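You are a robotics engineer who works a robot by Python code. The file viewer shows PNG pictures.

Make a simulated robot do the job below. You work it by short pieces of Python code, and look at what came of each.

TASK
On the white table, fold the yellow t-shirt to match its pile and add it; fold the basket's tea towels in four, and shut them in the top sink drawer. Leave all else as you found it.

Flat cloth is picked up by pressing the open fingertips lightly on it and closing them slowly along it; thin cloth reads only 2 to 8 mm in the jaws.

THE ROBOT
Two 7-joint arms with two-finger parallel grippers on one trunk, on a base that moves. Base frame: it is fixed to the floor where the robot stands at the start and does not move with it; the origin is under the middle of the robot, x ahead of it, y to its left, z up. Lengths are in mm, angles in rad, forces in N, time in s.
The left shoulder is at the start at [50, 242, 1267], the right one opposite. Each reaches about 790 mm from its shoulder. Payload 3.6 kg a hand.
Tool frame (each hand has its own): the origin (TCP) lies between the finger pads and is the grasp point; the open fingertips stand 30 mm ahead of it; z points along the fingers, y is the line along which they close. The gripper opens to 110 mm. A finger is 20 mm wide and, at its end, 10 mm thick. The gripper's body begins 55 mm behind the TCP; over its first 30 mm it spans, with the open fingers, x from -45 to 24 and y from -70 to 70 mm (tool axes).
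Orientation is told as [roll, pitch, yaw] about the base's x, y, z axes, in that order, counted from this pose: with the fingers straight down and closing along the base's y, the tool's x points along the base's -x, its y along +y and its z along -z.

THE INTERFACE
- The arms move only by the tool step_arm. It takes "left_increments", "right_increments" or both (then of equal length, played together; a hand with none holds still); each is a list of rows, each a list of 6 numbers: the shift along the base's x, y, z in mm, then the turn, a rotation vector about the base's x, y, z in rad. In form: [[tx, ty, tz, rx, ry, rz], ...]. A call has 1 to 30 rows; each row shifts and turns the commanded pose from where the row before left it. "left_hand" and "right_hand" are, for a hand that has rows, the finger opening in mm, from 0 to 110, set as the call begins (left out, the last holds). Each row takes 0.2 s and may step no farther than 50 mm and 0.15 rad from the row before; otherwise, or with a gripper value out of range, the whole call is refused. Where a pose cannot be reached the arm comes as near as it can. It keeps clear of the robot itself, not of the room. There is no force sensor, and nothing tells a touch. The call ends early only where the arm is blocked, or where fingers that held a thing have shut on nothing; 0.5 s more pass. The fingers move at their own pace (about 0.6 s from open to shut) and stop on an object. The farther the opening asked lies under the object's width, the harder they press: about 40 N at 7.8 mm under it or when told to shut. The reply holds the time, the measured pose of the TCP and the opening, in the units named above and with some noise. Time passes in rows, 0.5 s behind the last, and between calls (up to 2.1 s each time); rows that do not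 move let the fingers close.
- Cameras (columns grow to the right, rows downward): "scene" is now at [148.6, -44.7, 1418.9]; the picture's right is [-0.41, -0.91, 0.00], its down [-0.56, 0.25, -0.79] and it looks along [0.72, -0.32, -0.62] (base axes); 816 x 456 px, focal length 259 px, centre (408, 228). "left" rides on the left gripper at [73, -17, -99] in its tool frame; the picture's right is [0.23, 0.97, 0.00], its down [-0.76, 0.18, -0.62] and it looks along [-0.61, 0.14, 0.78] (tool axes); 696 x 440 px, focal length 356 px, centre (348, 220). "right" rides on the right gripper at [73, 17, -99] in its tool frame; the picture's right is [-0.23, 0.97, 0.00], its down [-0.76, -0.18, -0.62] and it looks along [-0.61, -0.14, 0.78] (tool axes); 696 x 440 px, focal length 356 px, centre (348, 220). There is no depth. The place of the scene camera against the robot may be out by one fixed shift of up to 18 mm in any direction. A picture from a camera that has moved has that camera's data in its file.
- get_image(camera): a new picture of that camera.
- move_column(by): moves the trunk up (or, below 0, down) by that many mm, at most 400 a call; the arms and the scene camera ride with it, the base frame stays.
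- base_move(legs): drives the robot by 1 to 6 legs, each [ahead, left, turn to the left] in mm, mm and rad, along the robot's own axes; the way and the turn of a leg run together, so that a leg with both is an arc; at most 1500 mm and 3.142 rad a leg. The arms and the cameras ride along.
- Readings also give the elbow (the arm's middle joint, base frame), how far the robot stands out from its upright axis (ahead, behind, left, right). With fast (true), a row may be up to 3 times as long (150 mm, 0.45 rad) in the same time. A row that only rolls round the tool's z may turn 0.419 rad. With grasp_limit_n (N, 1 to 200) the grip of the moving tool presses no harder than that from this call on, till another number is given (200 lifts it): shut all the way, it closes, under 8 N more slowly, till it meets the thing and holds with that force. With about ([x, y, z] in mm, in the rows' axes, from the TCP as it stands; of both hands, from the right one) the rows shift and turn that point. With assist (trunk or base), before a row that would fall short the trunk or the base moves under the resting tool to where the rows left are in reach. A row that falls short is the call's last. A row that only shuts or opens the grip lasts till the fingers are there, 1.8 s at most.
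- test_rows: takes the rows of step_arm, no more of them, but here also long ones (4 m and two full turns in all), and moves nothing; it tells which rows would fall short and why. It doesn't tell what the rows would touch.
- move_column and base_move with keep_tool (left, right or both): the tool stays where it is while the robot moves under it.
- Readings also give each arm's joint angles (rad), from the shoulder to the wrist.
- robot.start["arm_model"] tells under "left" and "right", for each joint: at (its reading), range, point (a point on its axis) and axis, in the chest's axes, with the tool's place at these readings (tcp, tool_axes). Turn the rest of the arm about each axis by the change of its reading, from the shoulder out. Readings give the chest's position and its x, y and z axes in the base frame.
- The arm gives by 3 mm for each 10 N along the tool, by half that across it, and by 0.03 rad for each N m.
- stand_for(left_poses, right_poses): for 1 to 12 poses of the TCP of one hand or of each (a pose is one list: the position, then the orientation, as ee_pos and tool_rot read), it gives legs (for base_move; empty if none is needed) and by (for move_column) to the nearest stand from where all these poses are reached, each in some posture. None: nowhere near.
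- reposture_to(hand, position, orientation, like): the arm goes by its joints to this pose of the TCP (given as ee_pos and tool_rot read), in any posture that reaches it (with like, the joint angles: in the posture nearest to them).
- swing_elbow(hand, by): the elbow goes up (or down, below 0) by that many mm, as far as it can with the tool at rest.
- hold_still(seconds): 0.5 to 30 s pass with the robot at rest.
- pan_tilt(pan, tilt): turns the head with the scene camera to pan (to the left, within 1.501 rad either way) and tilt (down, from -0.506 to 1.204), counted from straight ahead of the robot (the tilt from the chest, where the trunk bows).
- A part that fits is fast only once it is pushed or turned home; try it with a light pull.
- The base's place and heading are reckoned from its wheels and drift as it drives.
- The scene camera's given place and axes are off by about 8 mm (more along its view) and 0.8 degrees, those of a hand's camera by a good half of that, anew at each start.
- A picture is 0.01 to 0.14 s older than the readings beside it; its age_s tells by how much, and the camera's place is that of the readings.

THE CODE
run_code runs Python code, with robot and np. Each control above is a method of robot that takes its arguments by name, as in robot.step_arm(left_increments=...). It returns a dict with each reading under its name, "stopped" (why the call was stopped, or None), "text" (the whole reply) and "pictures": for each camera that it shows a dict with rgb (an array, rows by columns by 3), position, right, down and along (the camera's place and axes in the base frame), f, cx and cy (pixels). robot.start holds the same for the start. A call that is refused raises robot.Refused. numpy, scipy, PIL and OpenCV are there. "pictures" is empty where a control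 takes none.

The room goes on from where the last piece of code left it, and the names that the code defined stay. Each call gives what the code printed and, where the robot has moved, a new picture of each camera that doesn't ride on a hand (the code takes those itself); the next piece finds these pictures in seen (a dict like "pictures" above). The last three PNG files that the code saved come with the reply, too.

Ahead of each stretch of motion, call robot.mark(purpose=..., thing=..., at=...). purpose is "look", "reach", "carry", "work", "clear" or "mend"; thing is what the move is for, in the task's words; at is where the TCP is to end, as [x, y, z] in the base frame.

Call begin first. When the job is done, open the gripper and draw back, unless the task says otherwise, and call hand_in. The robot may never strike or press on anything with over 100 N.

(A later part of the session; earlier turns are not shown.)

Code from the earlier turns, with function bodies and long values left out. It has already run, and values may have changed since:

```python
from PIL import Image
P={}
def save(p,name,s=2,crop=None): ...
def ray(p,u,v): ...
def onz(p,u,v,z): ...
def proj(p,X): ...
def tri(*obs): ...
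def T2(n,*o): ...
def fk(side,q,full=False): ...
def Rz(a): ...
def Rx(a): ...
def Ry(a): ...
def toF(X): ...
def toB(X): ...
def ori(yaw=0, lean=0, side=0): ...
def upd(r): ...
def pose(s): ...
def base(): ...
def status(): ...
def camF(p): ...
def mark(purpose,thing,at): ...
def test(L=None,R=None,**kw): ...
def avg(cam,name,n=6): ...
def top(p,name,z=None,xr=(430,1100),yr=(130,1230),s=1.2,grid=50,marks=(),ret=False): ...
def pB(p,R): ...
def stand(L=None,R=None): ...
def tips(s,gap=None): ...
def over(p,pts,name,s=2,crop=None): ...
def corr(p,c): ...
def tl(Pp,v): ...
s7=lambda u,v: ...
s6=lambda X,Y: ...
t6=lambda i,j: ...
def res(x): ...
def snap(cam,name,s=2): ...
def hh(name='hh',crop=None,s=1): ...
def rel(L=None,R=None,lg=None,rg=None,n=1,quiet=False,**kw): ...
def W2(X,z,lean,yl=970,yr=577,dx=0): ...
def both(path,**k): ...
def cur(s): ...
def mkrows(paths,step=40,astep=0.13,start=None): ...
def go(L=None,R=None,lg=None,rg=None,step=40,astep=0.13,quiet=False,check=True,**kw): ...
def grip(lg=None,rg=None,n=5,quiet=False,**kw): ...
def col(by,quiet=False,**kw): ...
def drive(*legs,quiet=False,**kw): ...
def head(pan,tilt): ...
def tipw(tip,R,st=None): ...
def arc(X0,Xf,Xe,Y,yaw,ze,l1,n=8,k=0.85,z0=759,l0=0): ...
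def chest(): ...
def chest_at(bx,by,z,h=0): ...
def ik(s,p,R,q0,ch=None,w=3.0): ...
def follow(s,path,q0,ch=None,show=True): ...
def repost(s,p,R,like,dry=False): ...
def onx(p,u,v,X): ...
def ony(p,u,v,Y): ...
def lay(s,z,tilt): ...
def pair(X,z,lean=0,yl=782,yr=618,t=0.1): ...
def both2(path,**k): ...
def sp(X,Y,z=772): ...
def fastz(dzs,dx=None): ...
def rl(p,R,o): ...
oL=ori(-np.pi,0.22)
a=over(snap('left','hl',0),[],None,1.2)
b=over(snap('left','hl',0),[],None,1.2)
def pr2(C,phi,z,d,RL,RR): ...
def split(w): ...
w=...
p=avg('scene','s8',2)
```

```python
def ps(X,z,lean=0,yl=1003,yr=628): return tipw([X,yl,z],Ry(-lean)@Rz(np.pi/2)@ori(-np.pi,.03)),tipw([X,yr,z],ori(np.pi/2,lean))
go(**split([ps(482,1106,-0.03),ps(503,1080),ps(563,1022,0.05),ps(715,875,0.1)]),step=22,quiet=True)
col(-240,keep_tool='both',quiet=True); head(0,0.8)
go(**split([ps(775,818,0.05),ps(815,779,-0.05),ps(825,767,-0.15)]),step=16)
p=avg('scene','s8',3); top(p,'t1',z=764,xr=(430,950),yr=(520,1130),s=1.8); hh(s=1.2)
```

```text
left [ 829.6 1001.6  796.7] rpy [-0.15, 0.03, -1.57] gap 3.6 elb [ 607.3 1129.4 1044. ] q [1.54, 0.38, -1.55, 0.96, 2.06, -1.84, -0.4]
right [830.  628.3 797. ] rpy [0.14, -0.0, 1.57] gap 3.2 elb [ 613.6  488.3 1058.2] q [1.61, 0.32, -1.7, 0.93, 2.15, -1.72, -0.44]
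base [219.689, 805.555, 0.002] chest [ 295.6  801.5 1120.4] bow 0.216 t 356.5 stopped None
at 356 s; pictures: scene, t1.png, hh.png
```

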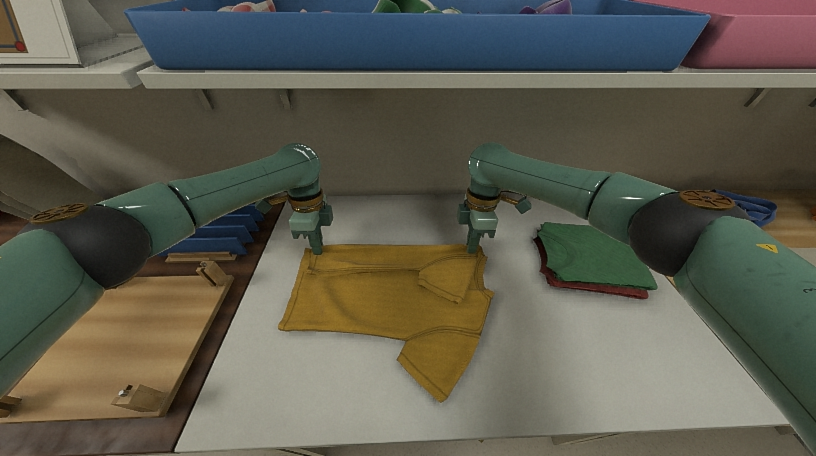

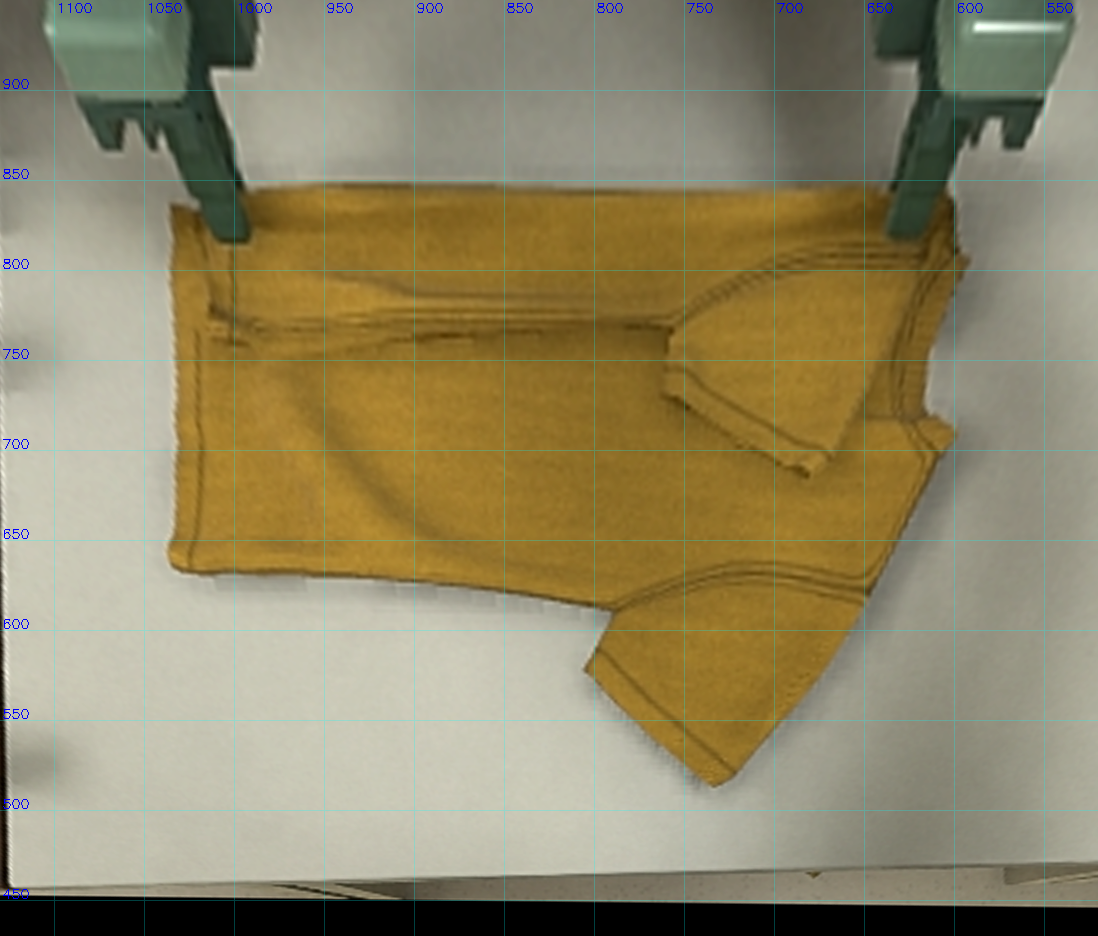

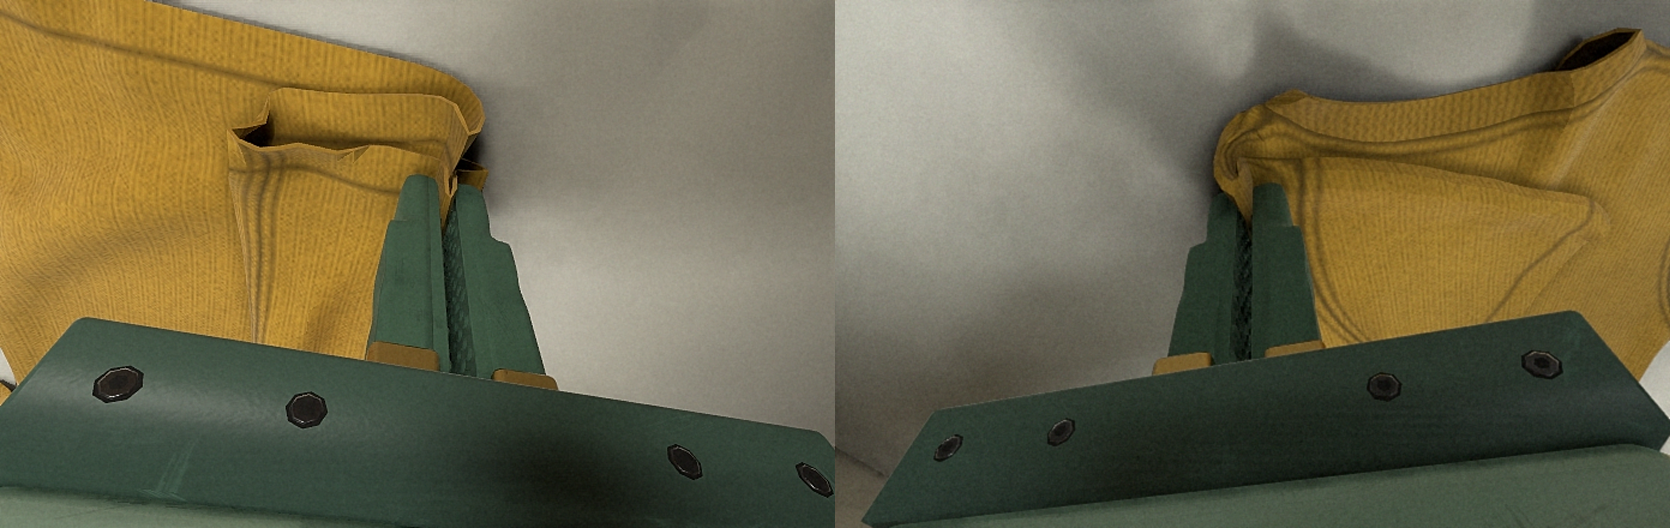

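```python
pl,Rl=cur('left'); pr,Rr=cur('right')
def rl(p,R): return [(p+[0,0,1],R),(p+[0,0,2],R),(p+[2,0,4],R),(p+[10,0,10],R),(p+[10,0,50],R)]
oL,oR=ori(-np.pi/2,0,-0.03),ori(np.pi/2,0,0.03)
mark('reach','yellow t-shirt',[638,1015,790])
go(L=rl(pl,Rl)+[tipw([640,1015,805],oL)],R=rl(pr,Rr)+[tipw([556,735,805],oR)],lg=38,rg=38)
p=avg('scene','s8',3); top(p,'t1',z=764,xr=(430,950),yr=(520,1130),s=1.5); hh(s=1.2)
top(P['hl'],'t2',z=764,xr=(590,720),yr=(950,1060),s=4,grid=20,marks=tips('left')); a=np.array(Image.open('t2.png')); top(P['hr'],'t2',z=764,xr=(490,620),yr=(690,820),s=4,grid=20,marks=tips('right'))
Image.fromarray(np.hstack([a,np.array(Image.open('t2.png'))])).save('t2.png')
```

```text
left [ 640.3 1016.   834.1] rpy [0.0, -0.03, -1.57] gap 37.6 elb [ 515.2 1280.3 1065.9] q [1.56, 0.95, -1.62, 2.16, 1.86, -1.7, 0.17]
right [556.2 733.4 834.9] rpy [-0.0, -0.03, 1.57] gap 38.2 elb [ 609.4  452.7 1099.9] q [1.78, 0.44, -1.9, 2.28, 1.78, -1.55, 0.76]
base [219.589, 805.544, 0.002] chest [ 296.7  801.6 1118. ] bow 0.219 t 359.5 stopped None
at 359 s; pictures: scene, t1.png, hh.png, t2.png
```

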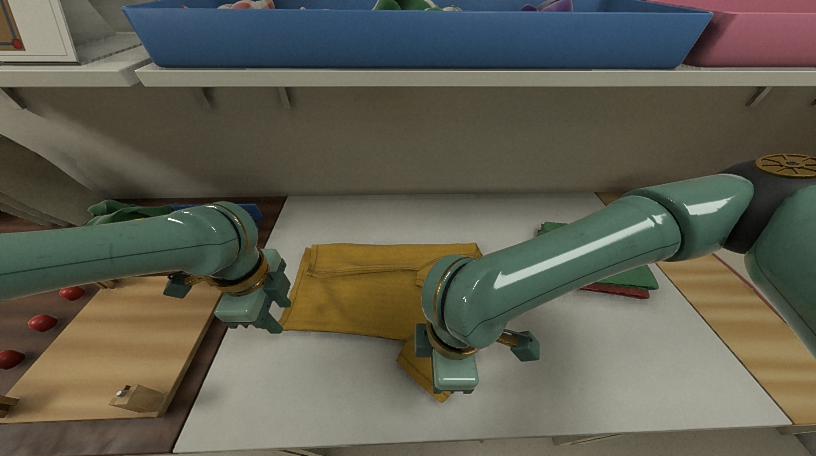

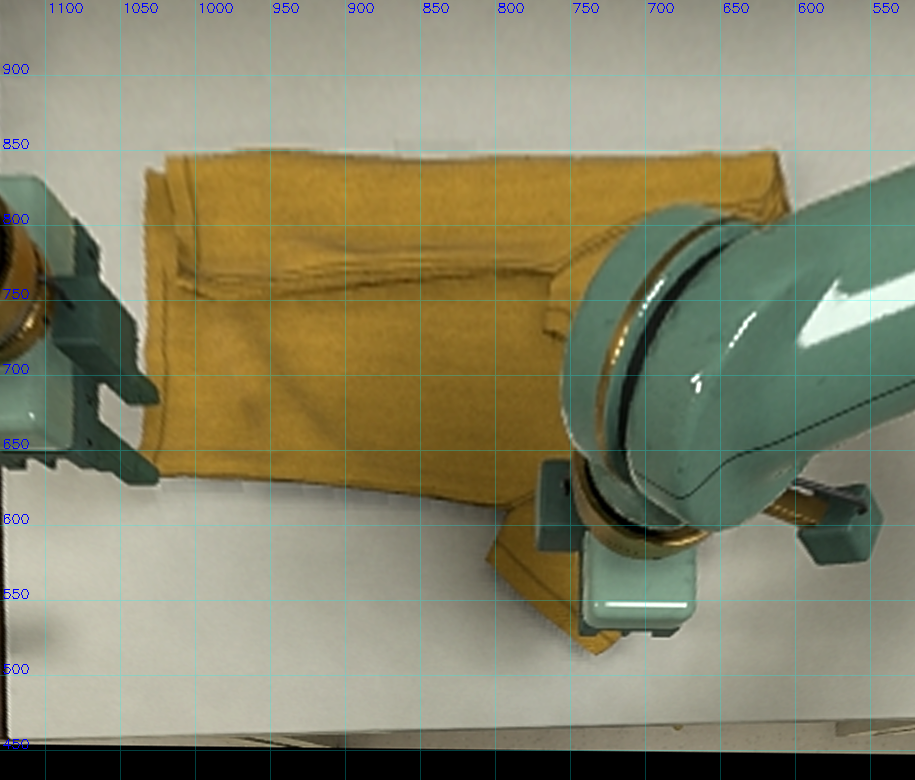

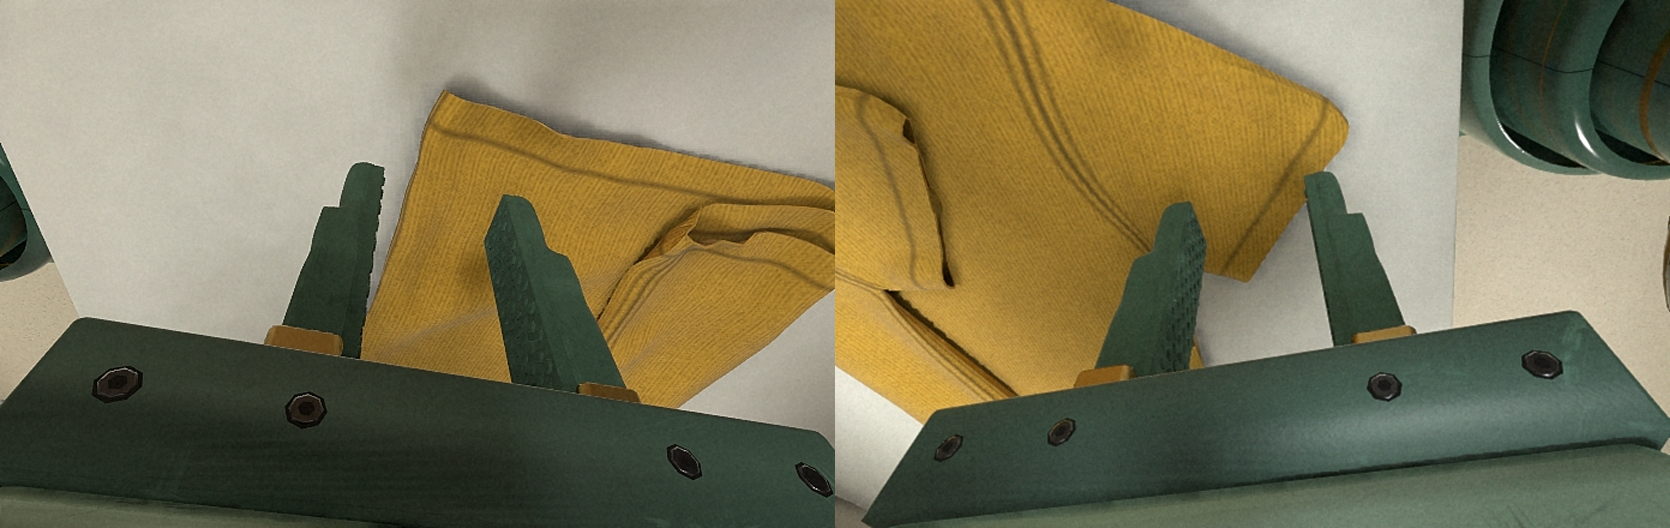

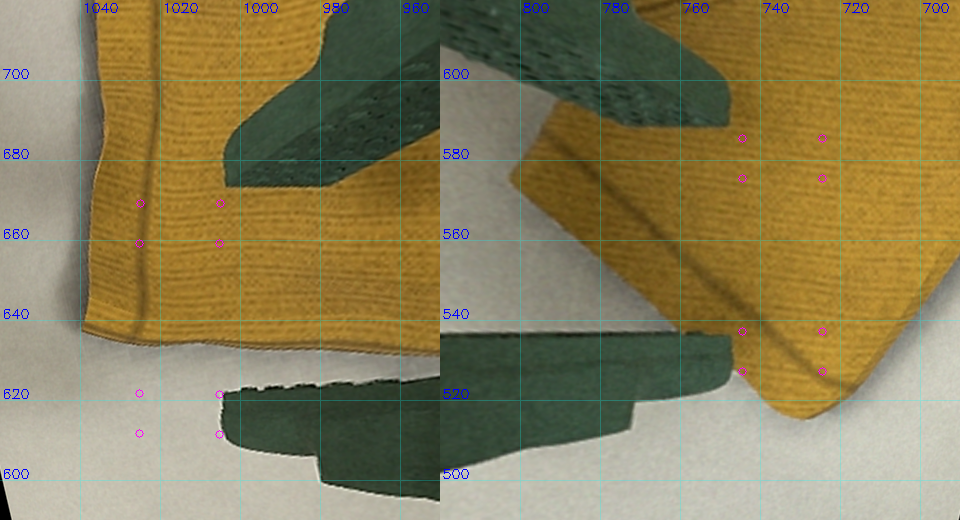

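```python
go(L=[tipw([638,1018,770],oL),tipw([638,1018,755],oL,8)],R=[tipw([553,733,770],oR),tipw([553,733,755],oR,8)],quiet=True)
grip(0,0,n=4,grasp_limit_n=35)
go(L=[tipw([634,1018,762],oL),tipw([612,1018,764],oL)],R=[tipw([552,733,762],oR),tipw([545,730,764],oR)],step=12,quiet=True)
p=avg('scene','s8',3); top(p,'t1',z=764,xr=(430,950),yr=(520,1130),s=1.5); hh(s=1.2)
```

```text
left [ 638.5 1018.7  789.6] rpy [0.01, -0.03, -1.57] gap 2.6 elb [ 512.7 1277.1 1042. ] q [1.45, 0.94, -1.64, 2.1, 1.71, -1.62, 0.12]
right [552.5 731.9 789.6] rpy [-0.0, -0.04, 1.57] gap 2.4 elb [ 605.3  453.2 1065.2] q [1.66, 0.43, -1.95, 2.22, 1.63, -1.51, 0.73]
base [219.589, 805.544, 0.002] chest [ 295.5  801.4 1117.9] bow 0.217 t 362.7 stopped None
at 364 s; pictures: scene, t1.png, hh.png
```

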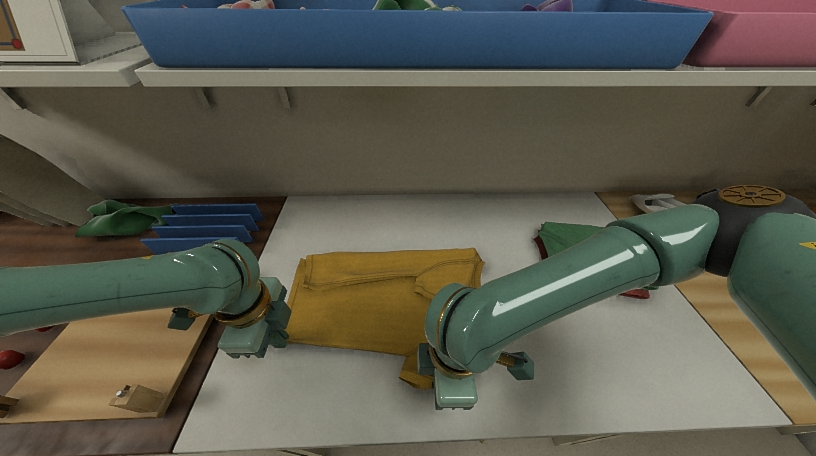

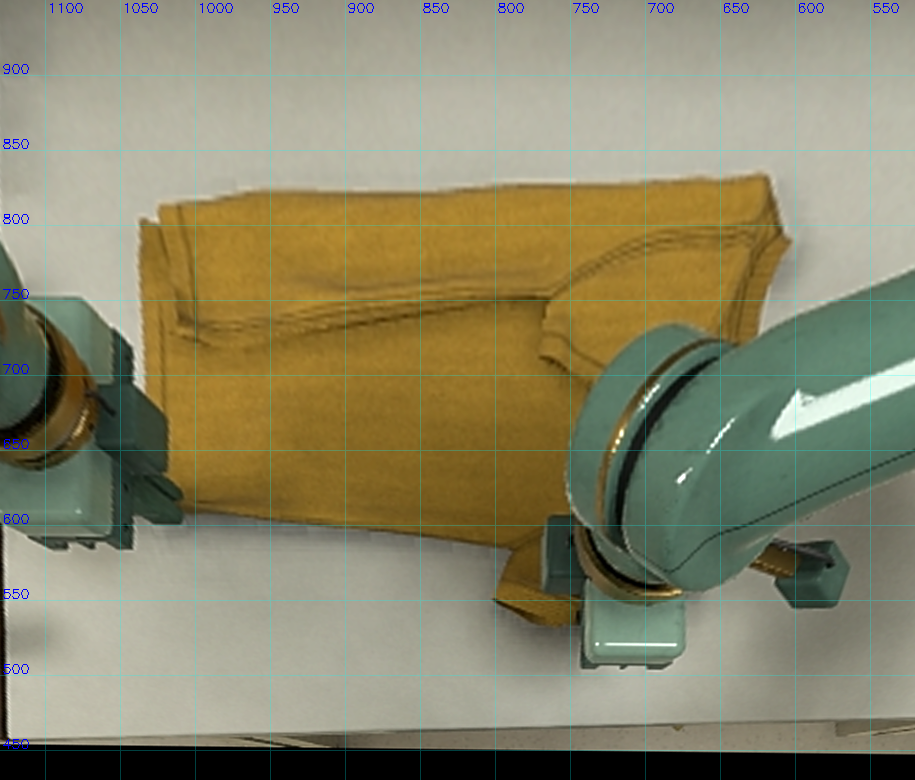

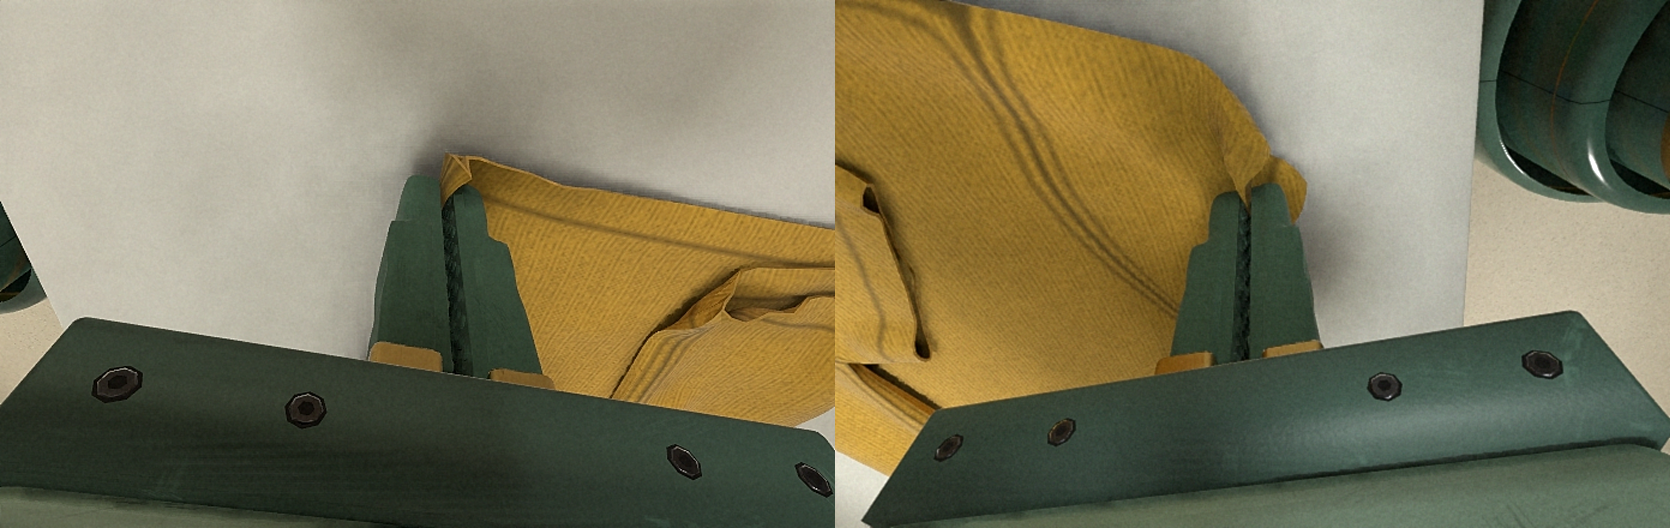

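```python
A=arc(612,644,676,1018,-np.pi/2,769,-0.3,z0=764,k=0.9); B=arc(545,655,765,730,np.pi/2,774,-0.25,z0=764)
mark('work','yellow t-shirt',B[-1][0])
go(A,B,step=22)
p=avg('scene','s8',3); top(p,'t1',z=766,xr=(600,900),yr=(550,1100),s=2.2); hh(s=1.2)
```

```text
left [ 685.2 1018.8  797.7] rpy [-0.3, -0.0, -1.57] gap 2.4 elb [ 557.6 1232.5 1049.9] q [1.54, 0.74, -1.65, 1.67, 2.18, -1.84, -0.06]
right [772.6 729.8 802.4] rpy [0.25, -0.0, 1.57] gap 2.4 elb [ 622.3  529.5 1060. ] q [1.63, 0.19, -1.74, 1.07, 2.28, -1.78, -0.16]
base [219.589, 805.544, 0.002] chest [ 296.3  801.4 1117.8] bow 0.219 t 367.6 stopped None
at 368 s; pictures: scene, t1.png, hh.png
```

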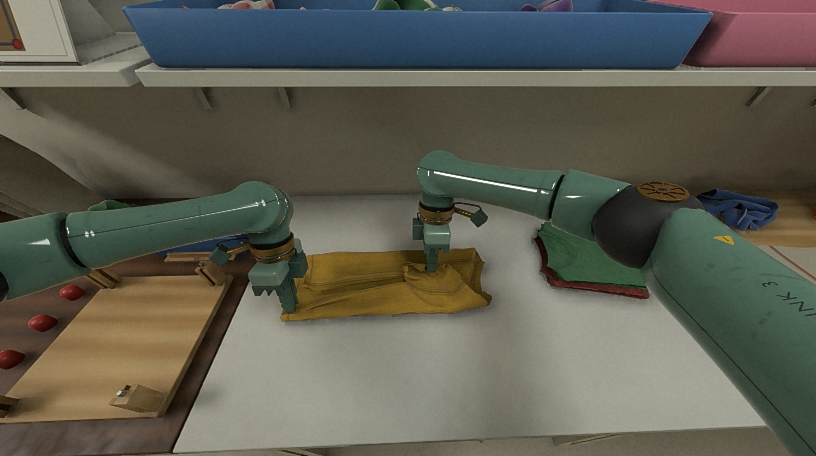

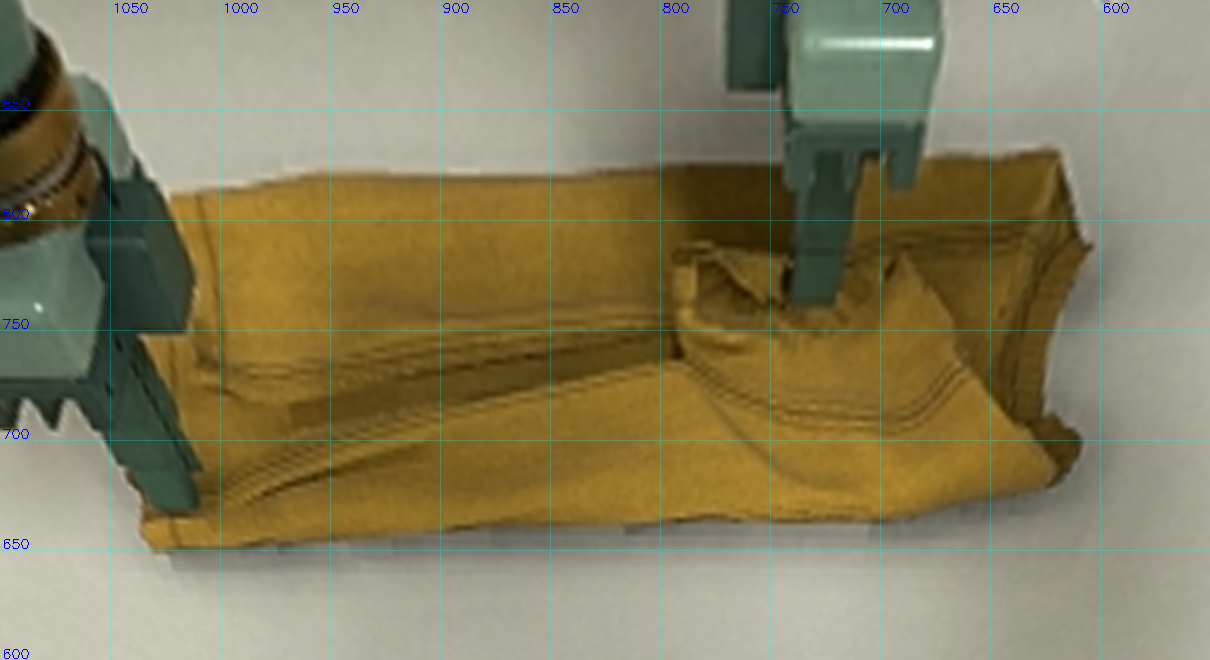

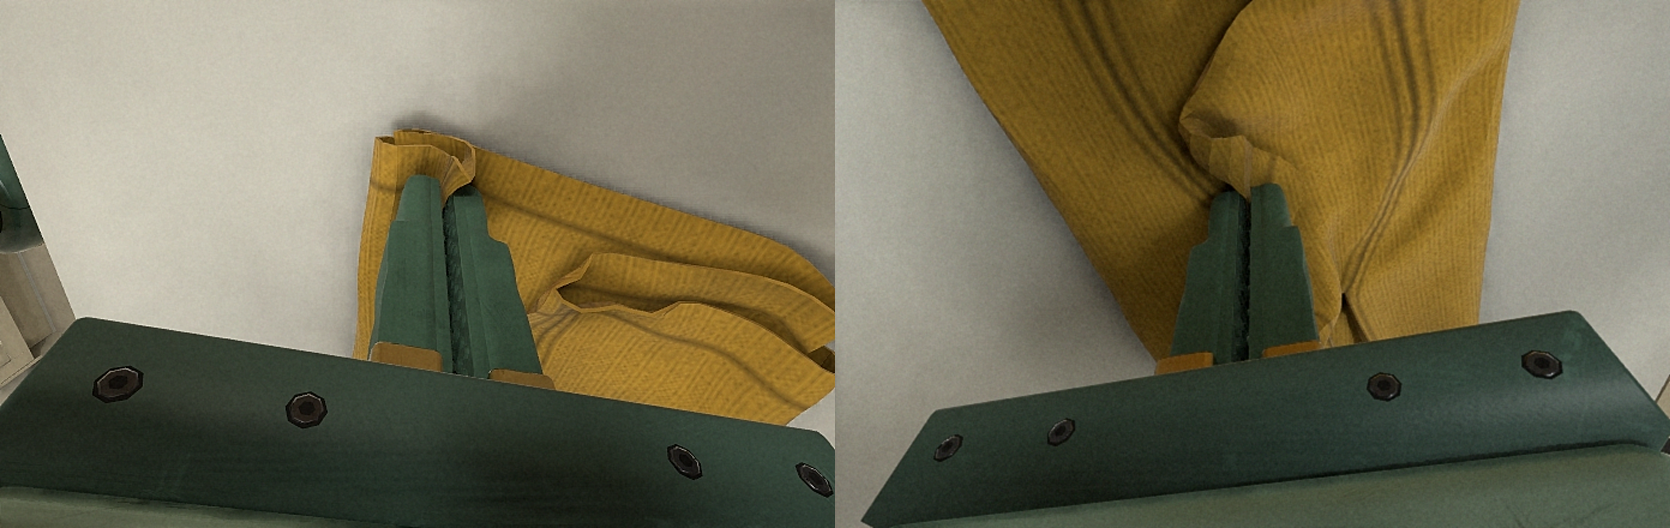

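```python
pl,Rl=cur('left'); pr,Rr=cur('right')
go(L=[(pl+[-2,0,2],Rl),(pl+[-5,0,0],Rl)],R=[(pr+[-10,-8,14],Rr),(pr+[-16,-14,0],Rr)],step=10,quiet=True)
pl,Rl=cur('left'); pr,Rr=cur('right')
mark('clear','yellow t-shirt',[760,1060,860])
def rl(p,R,d): return [(p+[0,0,1],R),(p+[0,0,2],R),(p+[2,0,3],R),(p+[d,0,4],R,10),(p+[d+3,0,45],R)]
go(L=rl(pl,Rl,12)+[([770,1070,865],ori(-2.2,0.05))],R=rl(pr,Rr,25)+[([620,620,880],ori(0.9,0.1))],lg=32,rg=32)
p=avg('scene','s8',4); top(p,'t1',z=766,xr=(600,900),yr=(550,1100),s=2.2); hh(s=1.2)
```

```text
left [ 769.5 1069.8  864.7] rpy [0.04, 0.03, -2.2] gap 32.3 elb [ 539.  1256.7 1061. ] q [1.54, 0.84, -1.4, 1.66, 1.96, -1.86, -0.8]
right [620.4 620.  879.4] rpy [-0.08, -0.06, 0.91] gap 32.5 elb [ 541.8  344.7 1137.9] q [1.94, 0.84, -1.91, 2.32, 1.85, -1.58, 1.05]
base [219.589, 805.544, 0.002] chest [ 296.5  801.5 1117.8] bow 0.219 t 373.2 stopped None
at 373 s; pictures: scene, t1.png, hh.png
```

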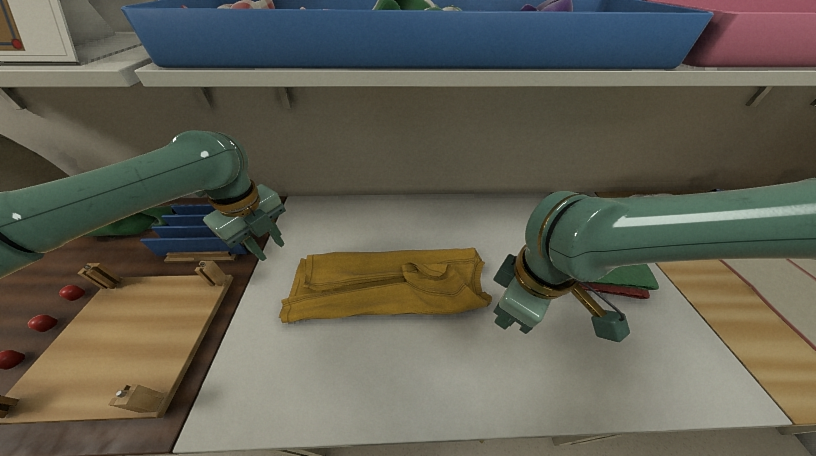

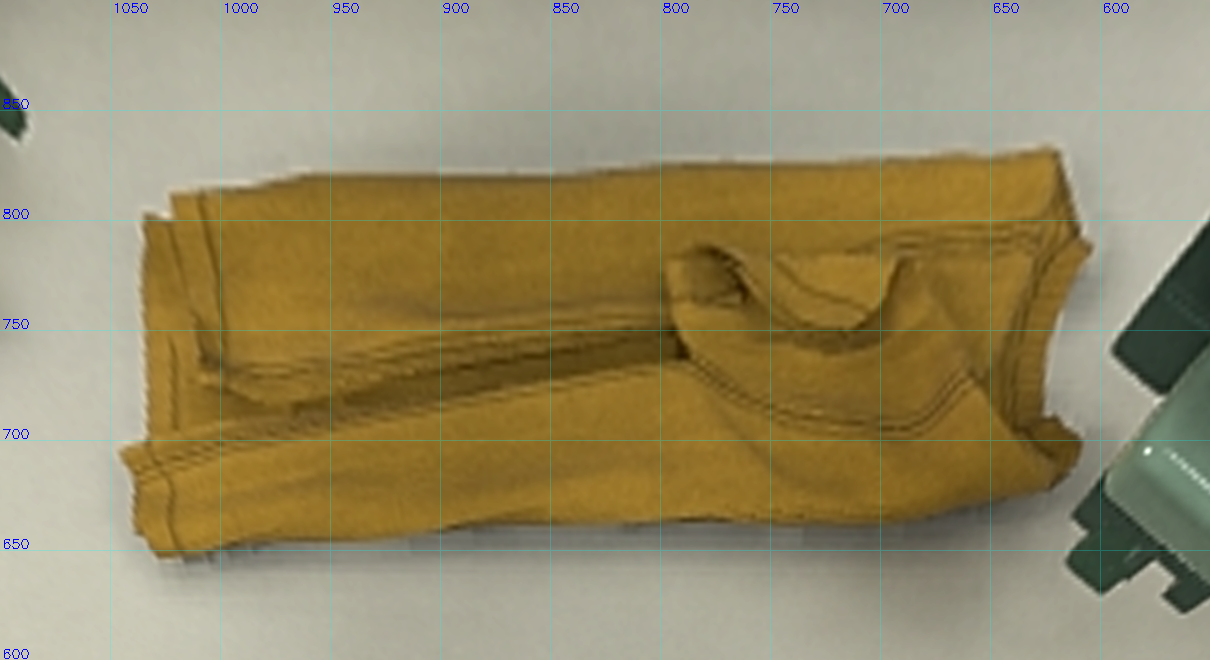

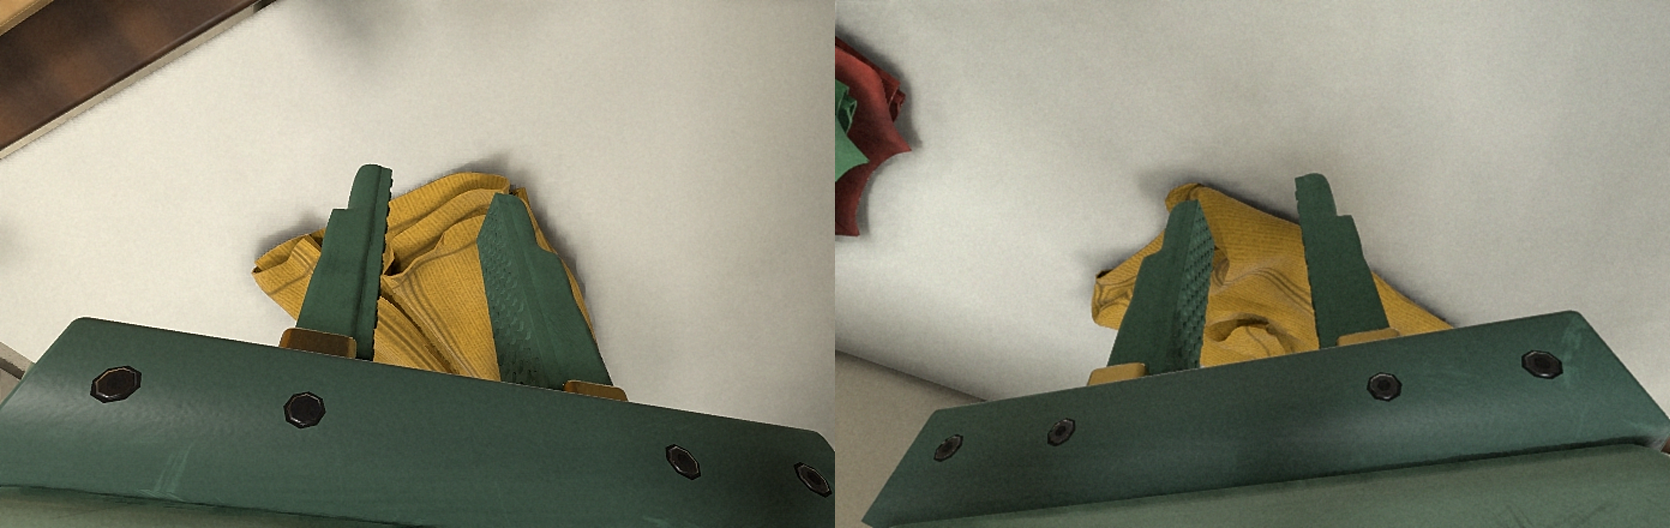

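```python
oR=ori(0,0.15)
mark('work','yellow t-shirt',[815,728,805])
go(R=[tipw([700,728,815],oR)],rg=24)
p=snap('right','hr',0); im=over(p,[],None,2); Image.fromarray(im[::-1,::-1]).save('hr.png')
```

```text
left [ 769.  1069.7  864.3] rpy [0.04, 0.03, -2.2] gap 32.3 elb [ 539.  1256.7 1061. ] q [1.54, 0.85, -1.4, 1.66, 1.96, -1.86, -0.8]
right [695.6 728.2 843.9] rpy [0.0, -0.15, -0.0] gap 24.5 elb [ 611.6  461.  1128.9] q [1.87, 0.41, -1.94, 1.9, 1.8, -1.45, 1.95]
base [219.589, 805.544, 0.002] chest [ 296.5  801.4 1117.8] bow 0.219 t 375.3 stopped None
at 375 s; pictures: scene, hr.png
```

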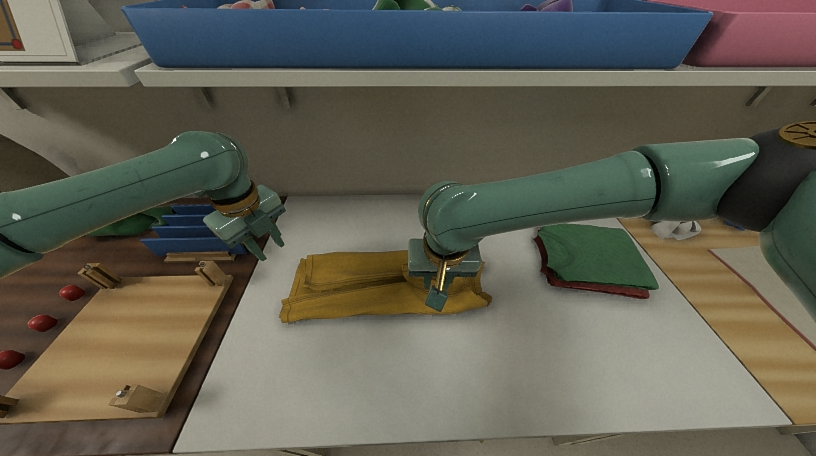

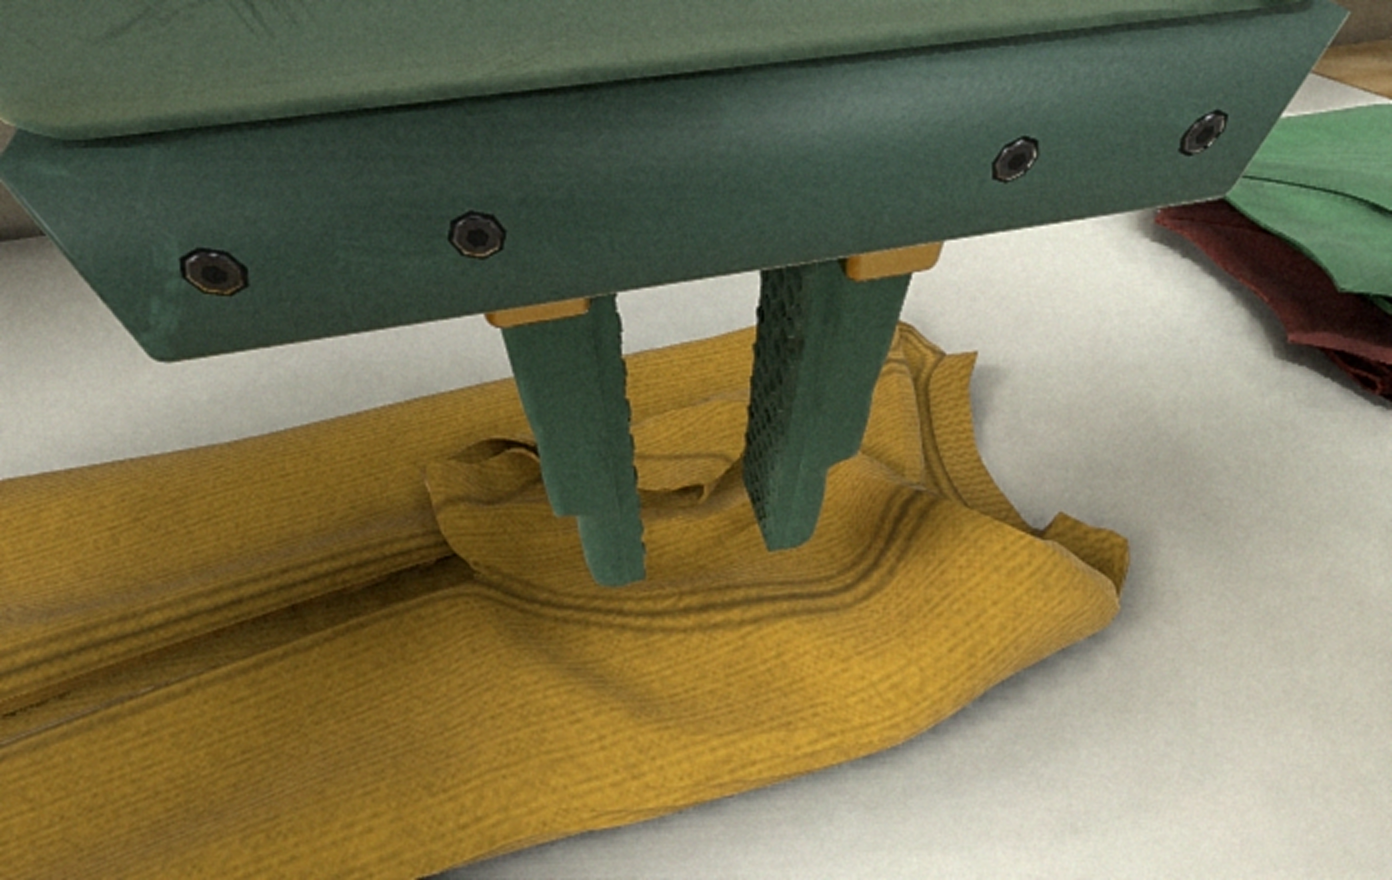

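```python
go(R=[tipw([728,726,785],oR),tipw([738,726,773],oR,8),tipw([805,726,772],oR,14),tipw([808,726,800],oR),tipw([720,790,830],ori(0,0.2))],quiet=True)
p=avg('scene','s8',3); top(p,'t1',z=766,xr=(600,900),yr=(550,1100),s=2.2)
oL,oR=ori(-np.pi,0.05),ori(0,0.25)
print(test(L=[tipw([792,988,810],oL),tipw([792,988,757],oL),tipw([792,940,870],ori(-np.pi,0.25)),tipw([792,890,900],ori(-np.pi,0.25))],R=[tipw([672,1002,810],oR),tipw([672,1002,757],oR),tipw([672,950,870],ori(0,.45)),tipw([672,900,900],ori(0,.45))]))
```

```text
right hand would fall short: row 1, 2 (row 1: joint 2 at its end (1 is at the shoulder); short by 5.0 mm and 0.0 rad; another posture of the arm reaches the last pose; with assist the robot looks for a place from which the rows are in reach)
at 378 s; pictures: scene, t1.png
```

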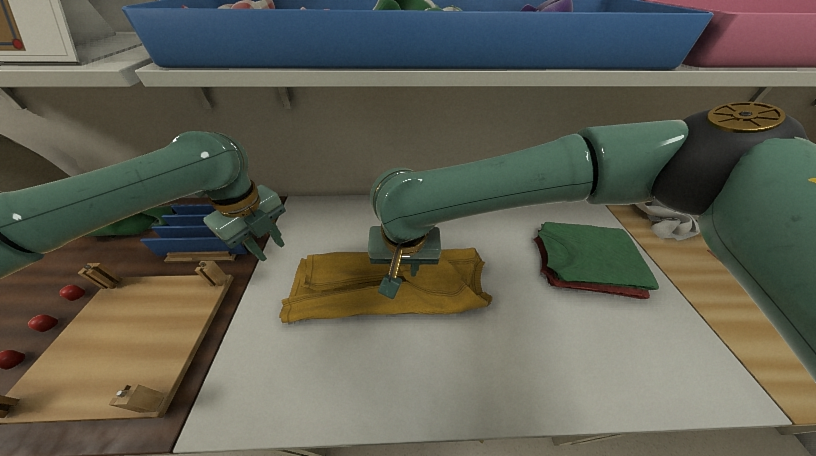

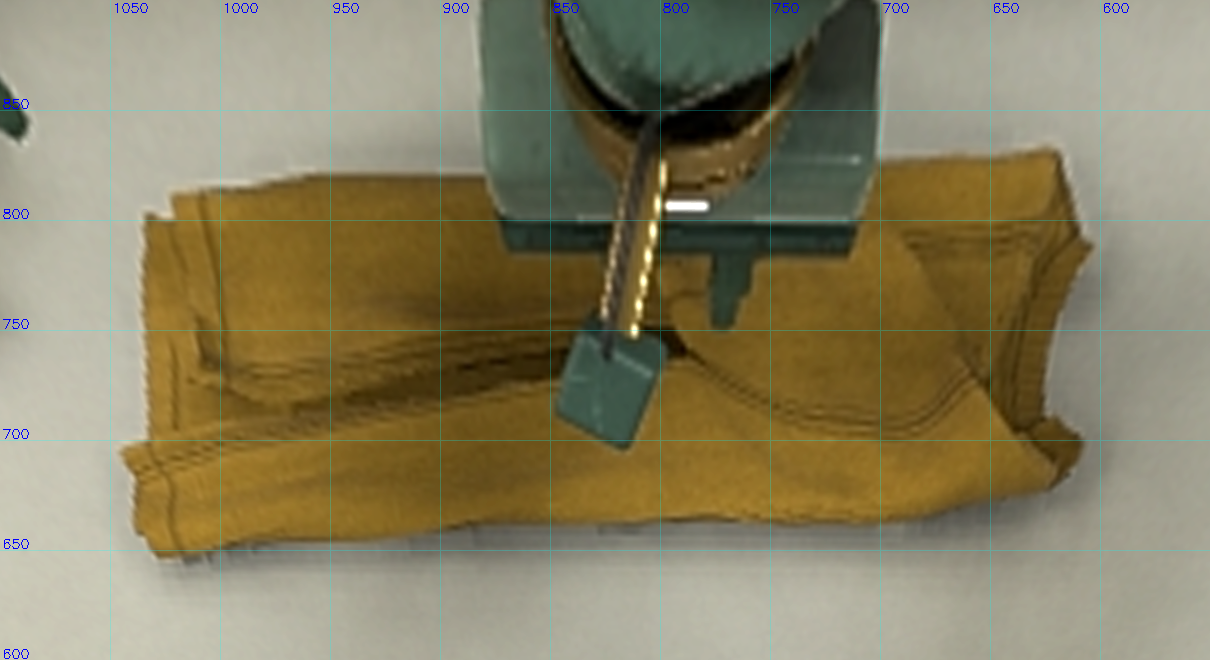

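```python
mark('reach','yellow t-shirt',[672,1002,795])
drive([0,60,0],quiet=True)
go(L=[tipw([800,1050,830],ori(-2.8,0.05)),tipw([794,988,805],oL)],R=[tipw([672,940,825],oR),tipw([672,1000,805],oR)],lg=38,rg=38)
hh(s=1.2)
top(P['hl'],'t2',z=766,xr=(720,850),yr=(940,1060),s=4,grid=20,marks=tips('left')); a=np.array(Image.open('t2.png')); top(P['hr'],'t2',z=766,xr=(620,750),yr=(940,1060),s=4,grid=20,marks=tips('right'))
Image.fromarray(np.hstack([a,np.array(Image.open('t2.png'))])).save('t2.png')
```

```text
left [792.2 989.3 835.2] rpy [0.0, 0.04, -3.14] gap 38.2 elb [ 597.1 1210.6 1026.2] q [1.46, 0.44, -1.36, 1.44, 1.85, -1.92, -1.55]
right [ 664.3 1002.1  834.3] rpy [-0.0, -0.25, -0.0] gap 38.4 elb [ 608.5  730.1 1115.1] q [1.83, -0.27, -1.92, 1.4, 1.84, -1.49, 2.17]
base [219.973, 862.923, 0.001] chest [ 296.6  862.1 1117.5] bow 0.219 t 381.4 stopped None
at 381 s; pictures: scene, hh.png, t2.png
```

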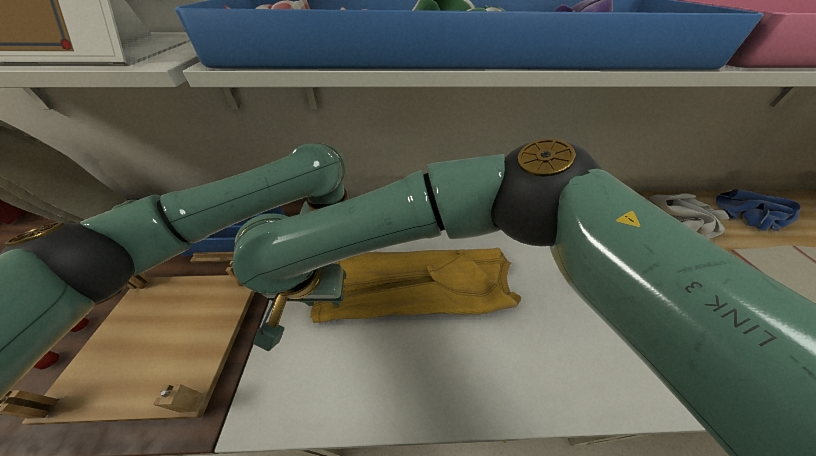

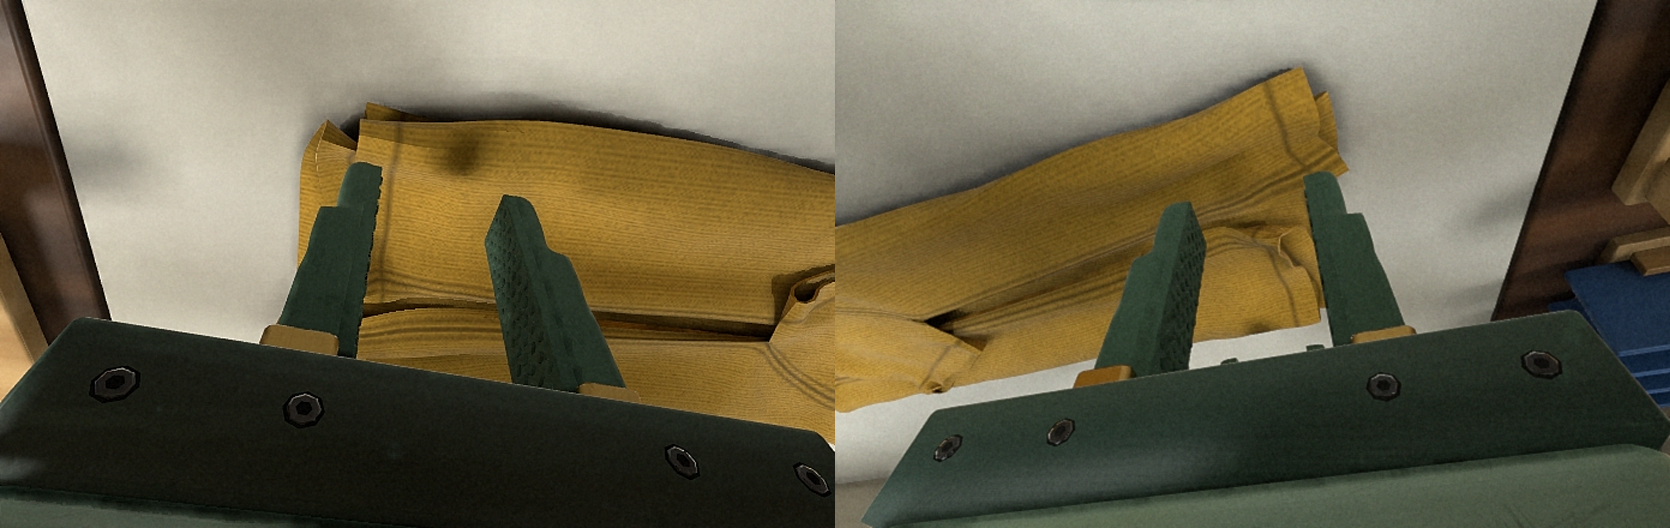

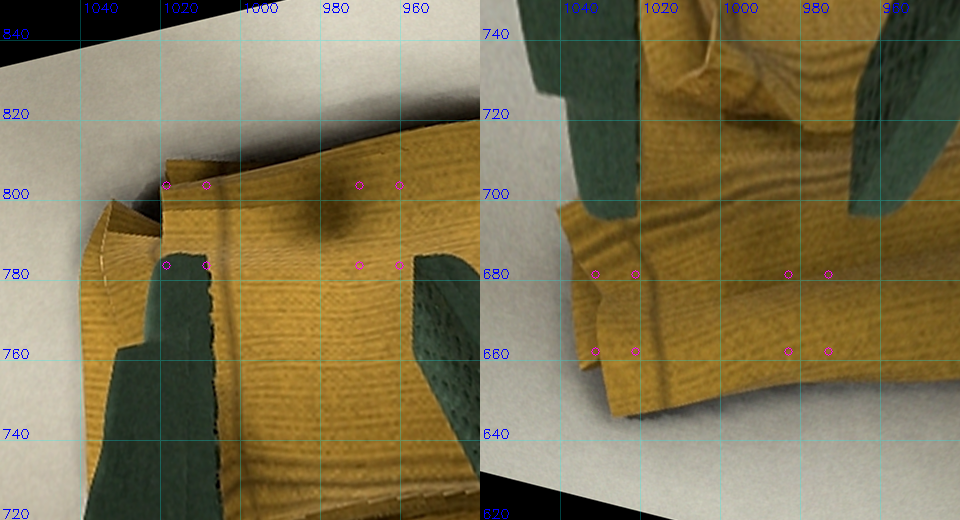

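```python
go(L=[tipw([791,988,775],oL),tipw([791,988,757],oL,8)],R=[tipw([672,993,777],oR),tipw([672,993,759],oR,8)],quiet=True)
grip(0,0,n=4,grasp_limit_n=35)
mark('work','yellow t-shirt',[800,680,810])
go(L=[tipw([791,983,790],oL),tipw([792,965,830],ori(-np.pi,0.15))],R=[tipw([672,988,790],oR),tipw([671,970,830],ori(0,0.35))],step=20,quiet=True)
hh(s=1.2); p=avg('scene','s8',3); top(p,'t1',z=766,xr=(600,900),yr=(550,1100),s=1.8)
```

```text
left [789.1 989.3 791.4] rpy [0.0, 0.05, 3.14] gap 3.2 elb [ 589.5 1207.1 1001.1] q [1.38, 0.43, -1.36, 1.41, 1.73, -1.83, -1.62]
right [663.4 994.6 791.8] rpy [0.0, -0.26, -0.0] gap 3.4 elb [ 609.   727.4 1087.1] q [1.74, -0.26, -1.98, 1.38, 1.73, -1.42, 2.16]
base [219.983, 862.824, 0.001] chest [ 295.2  862.  1117.9] bow 0.217 t 384.6 stopped None
at 387 s; pictures: scene, hh.png, t1.png
```

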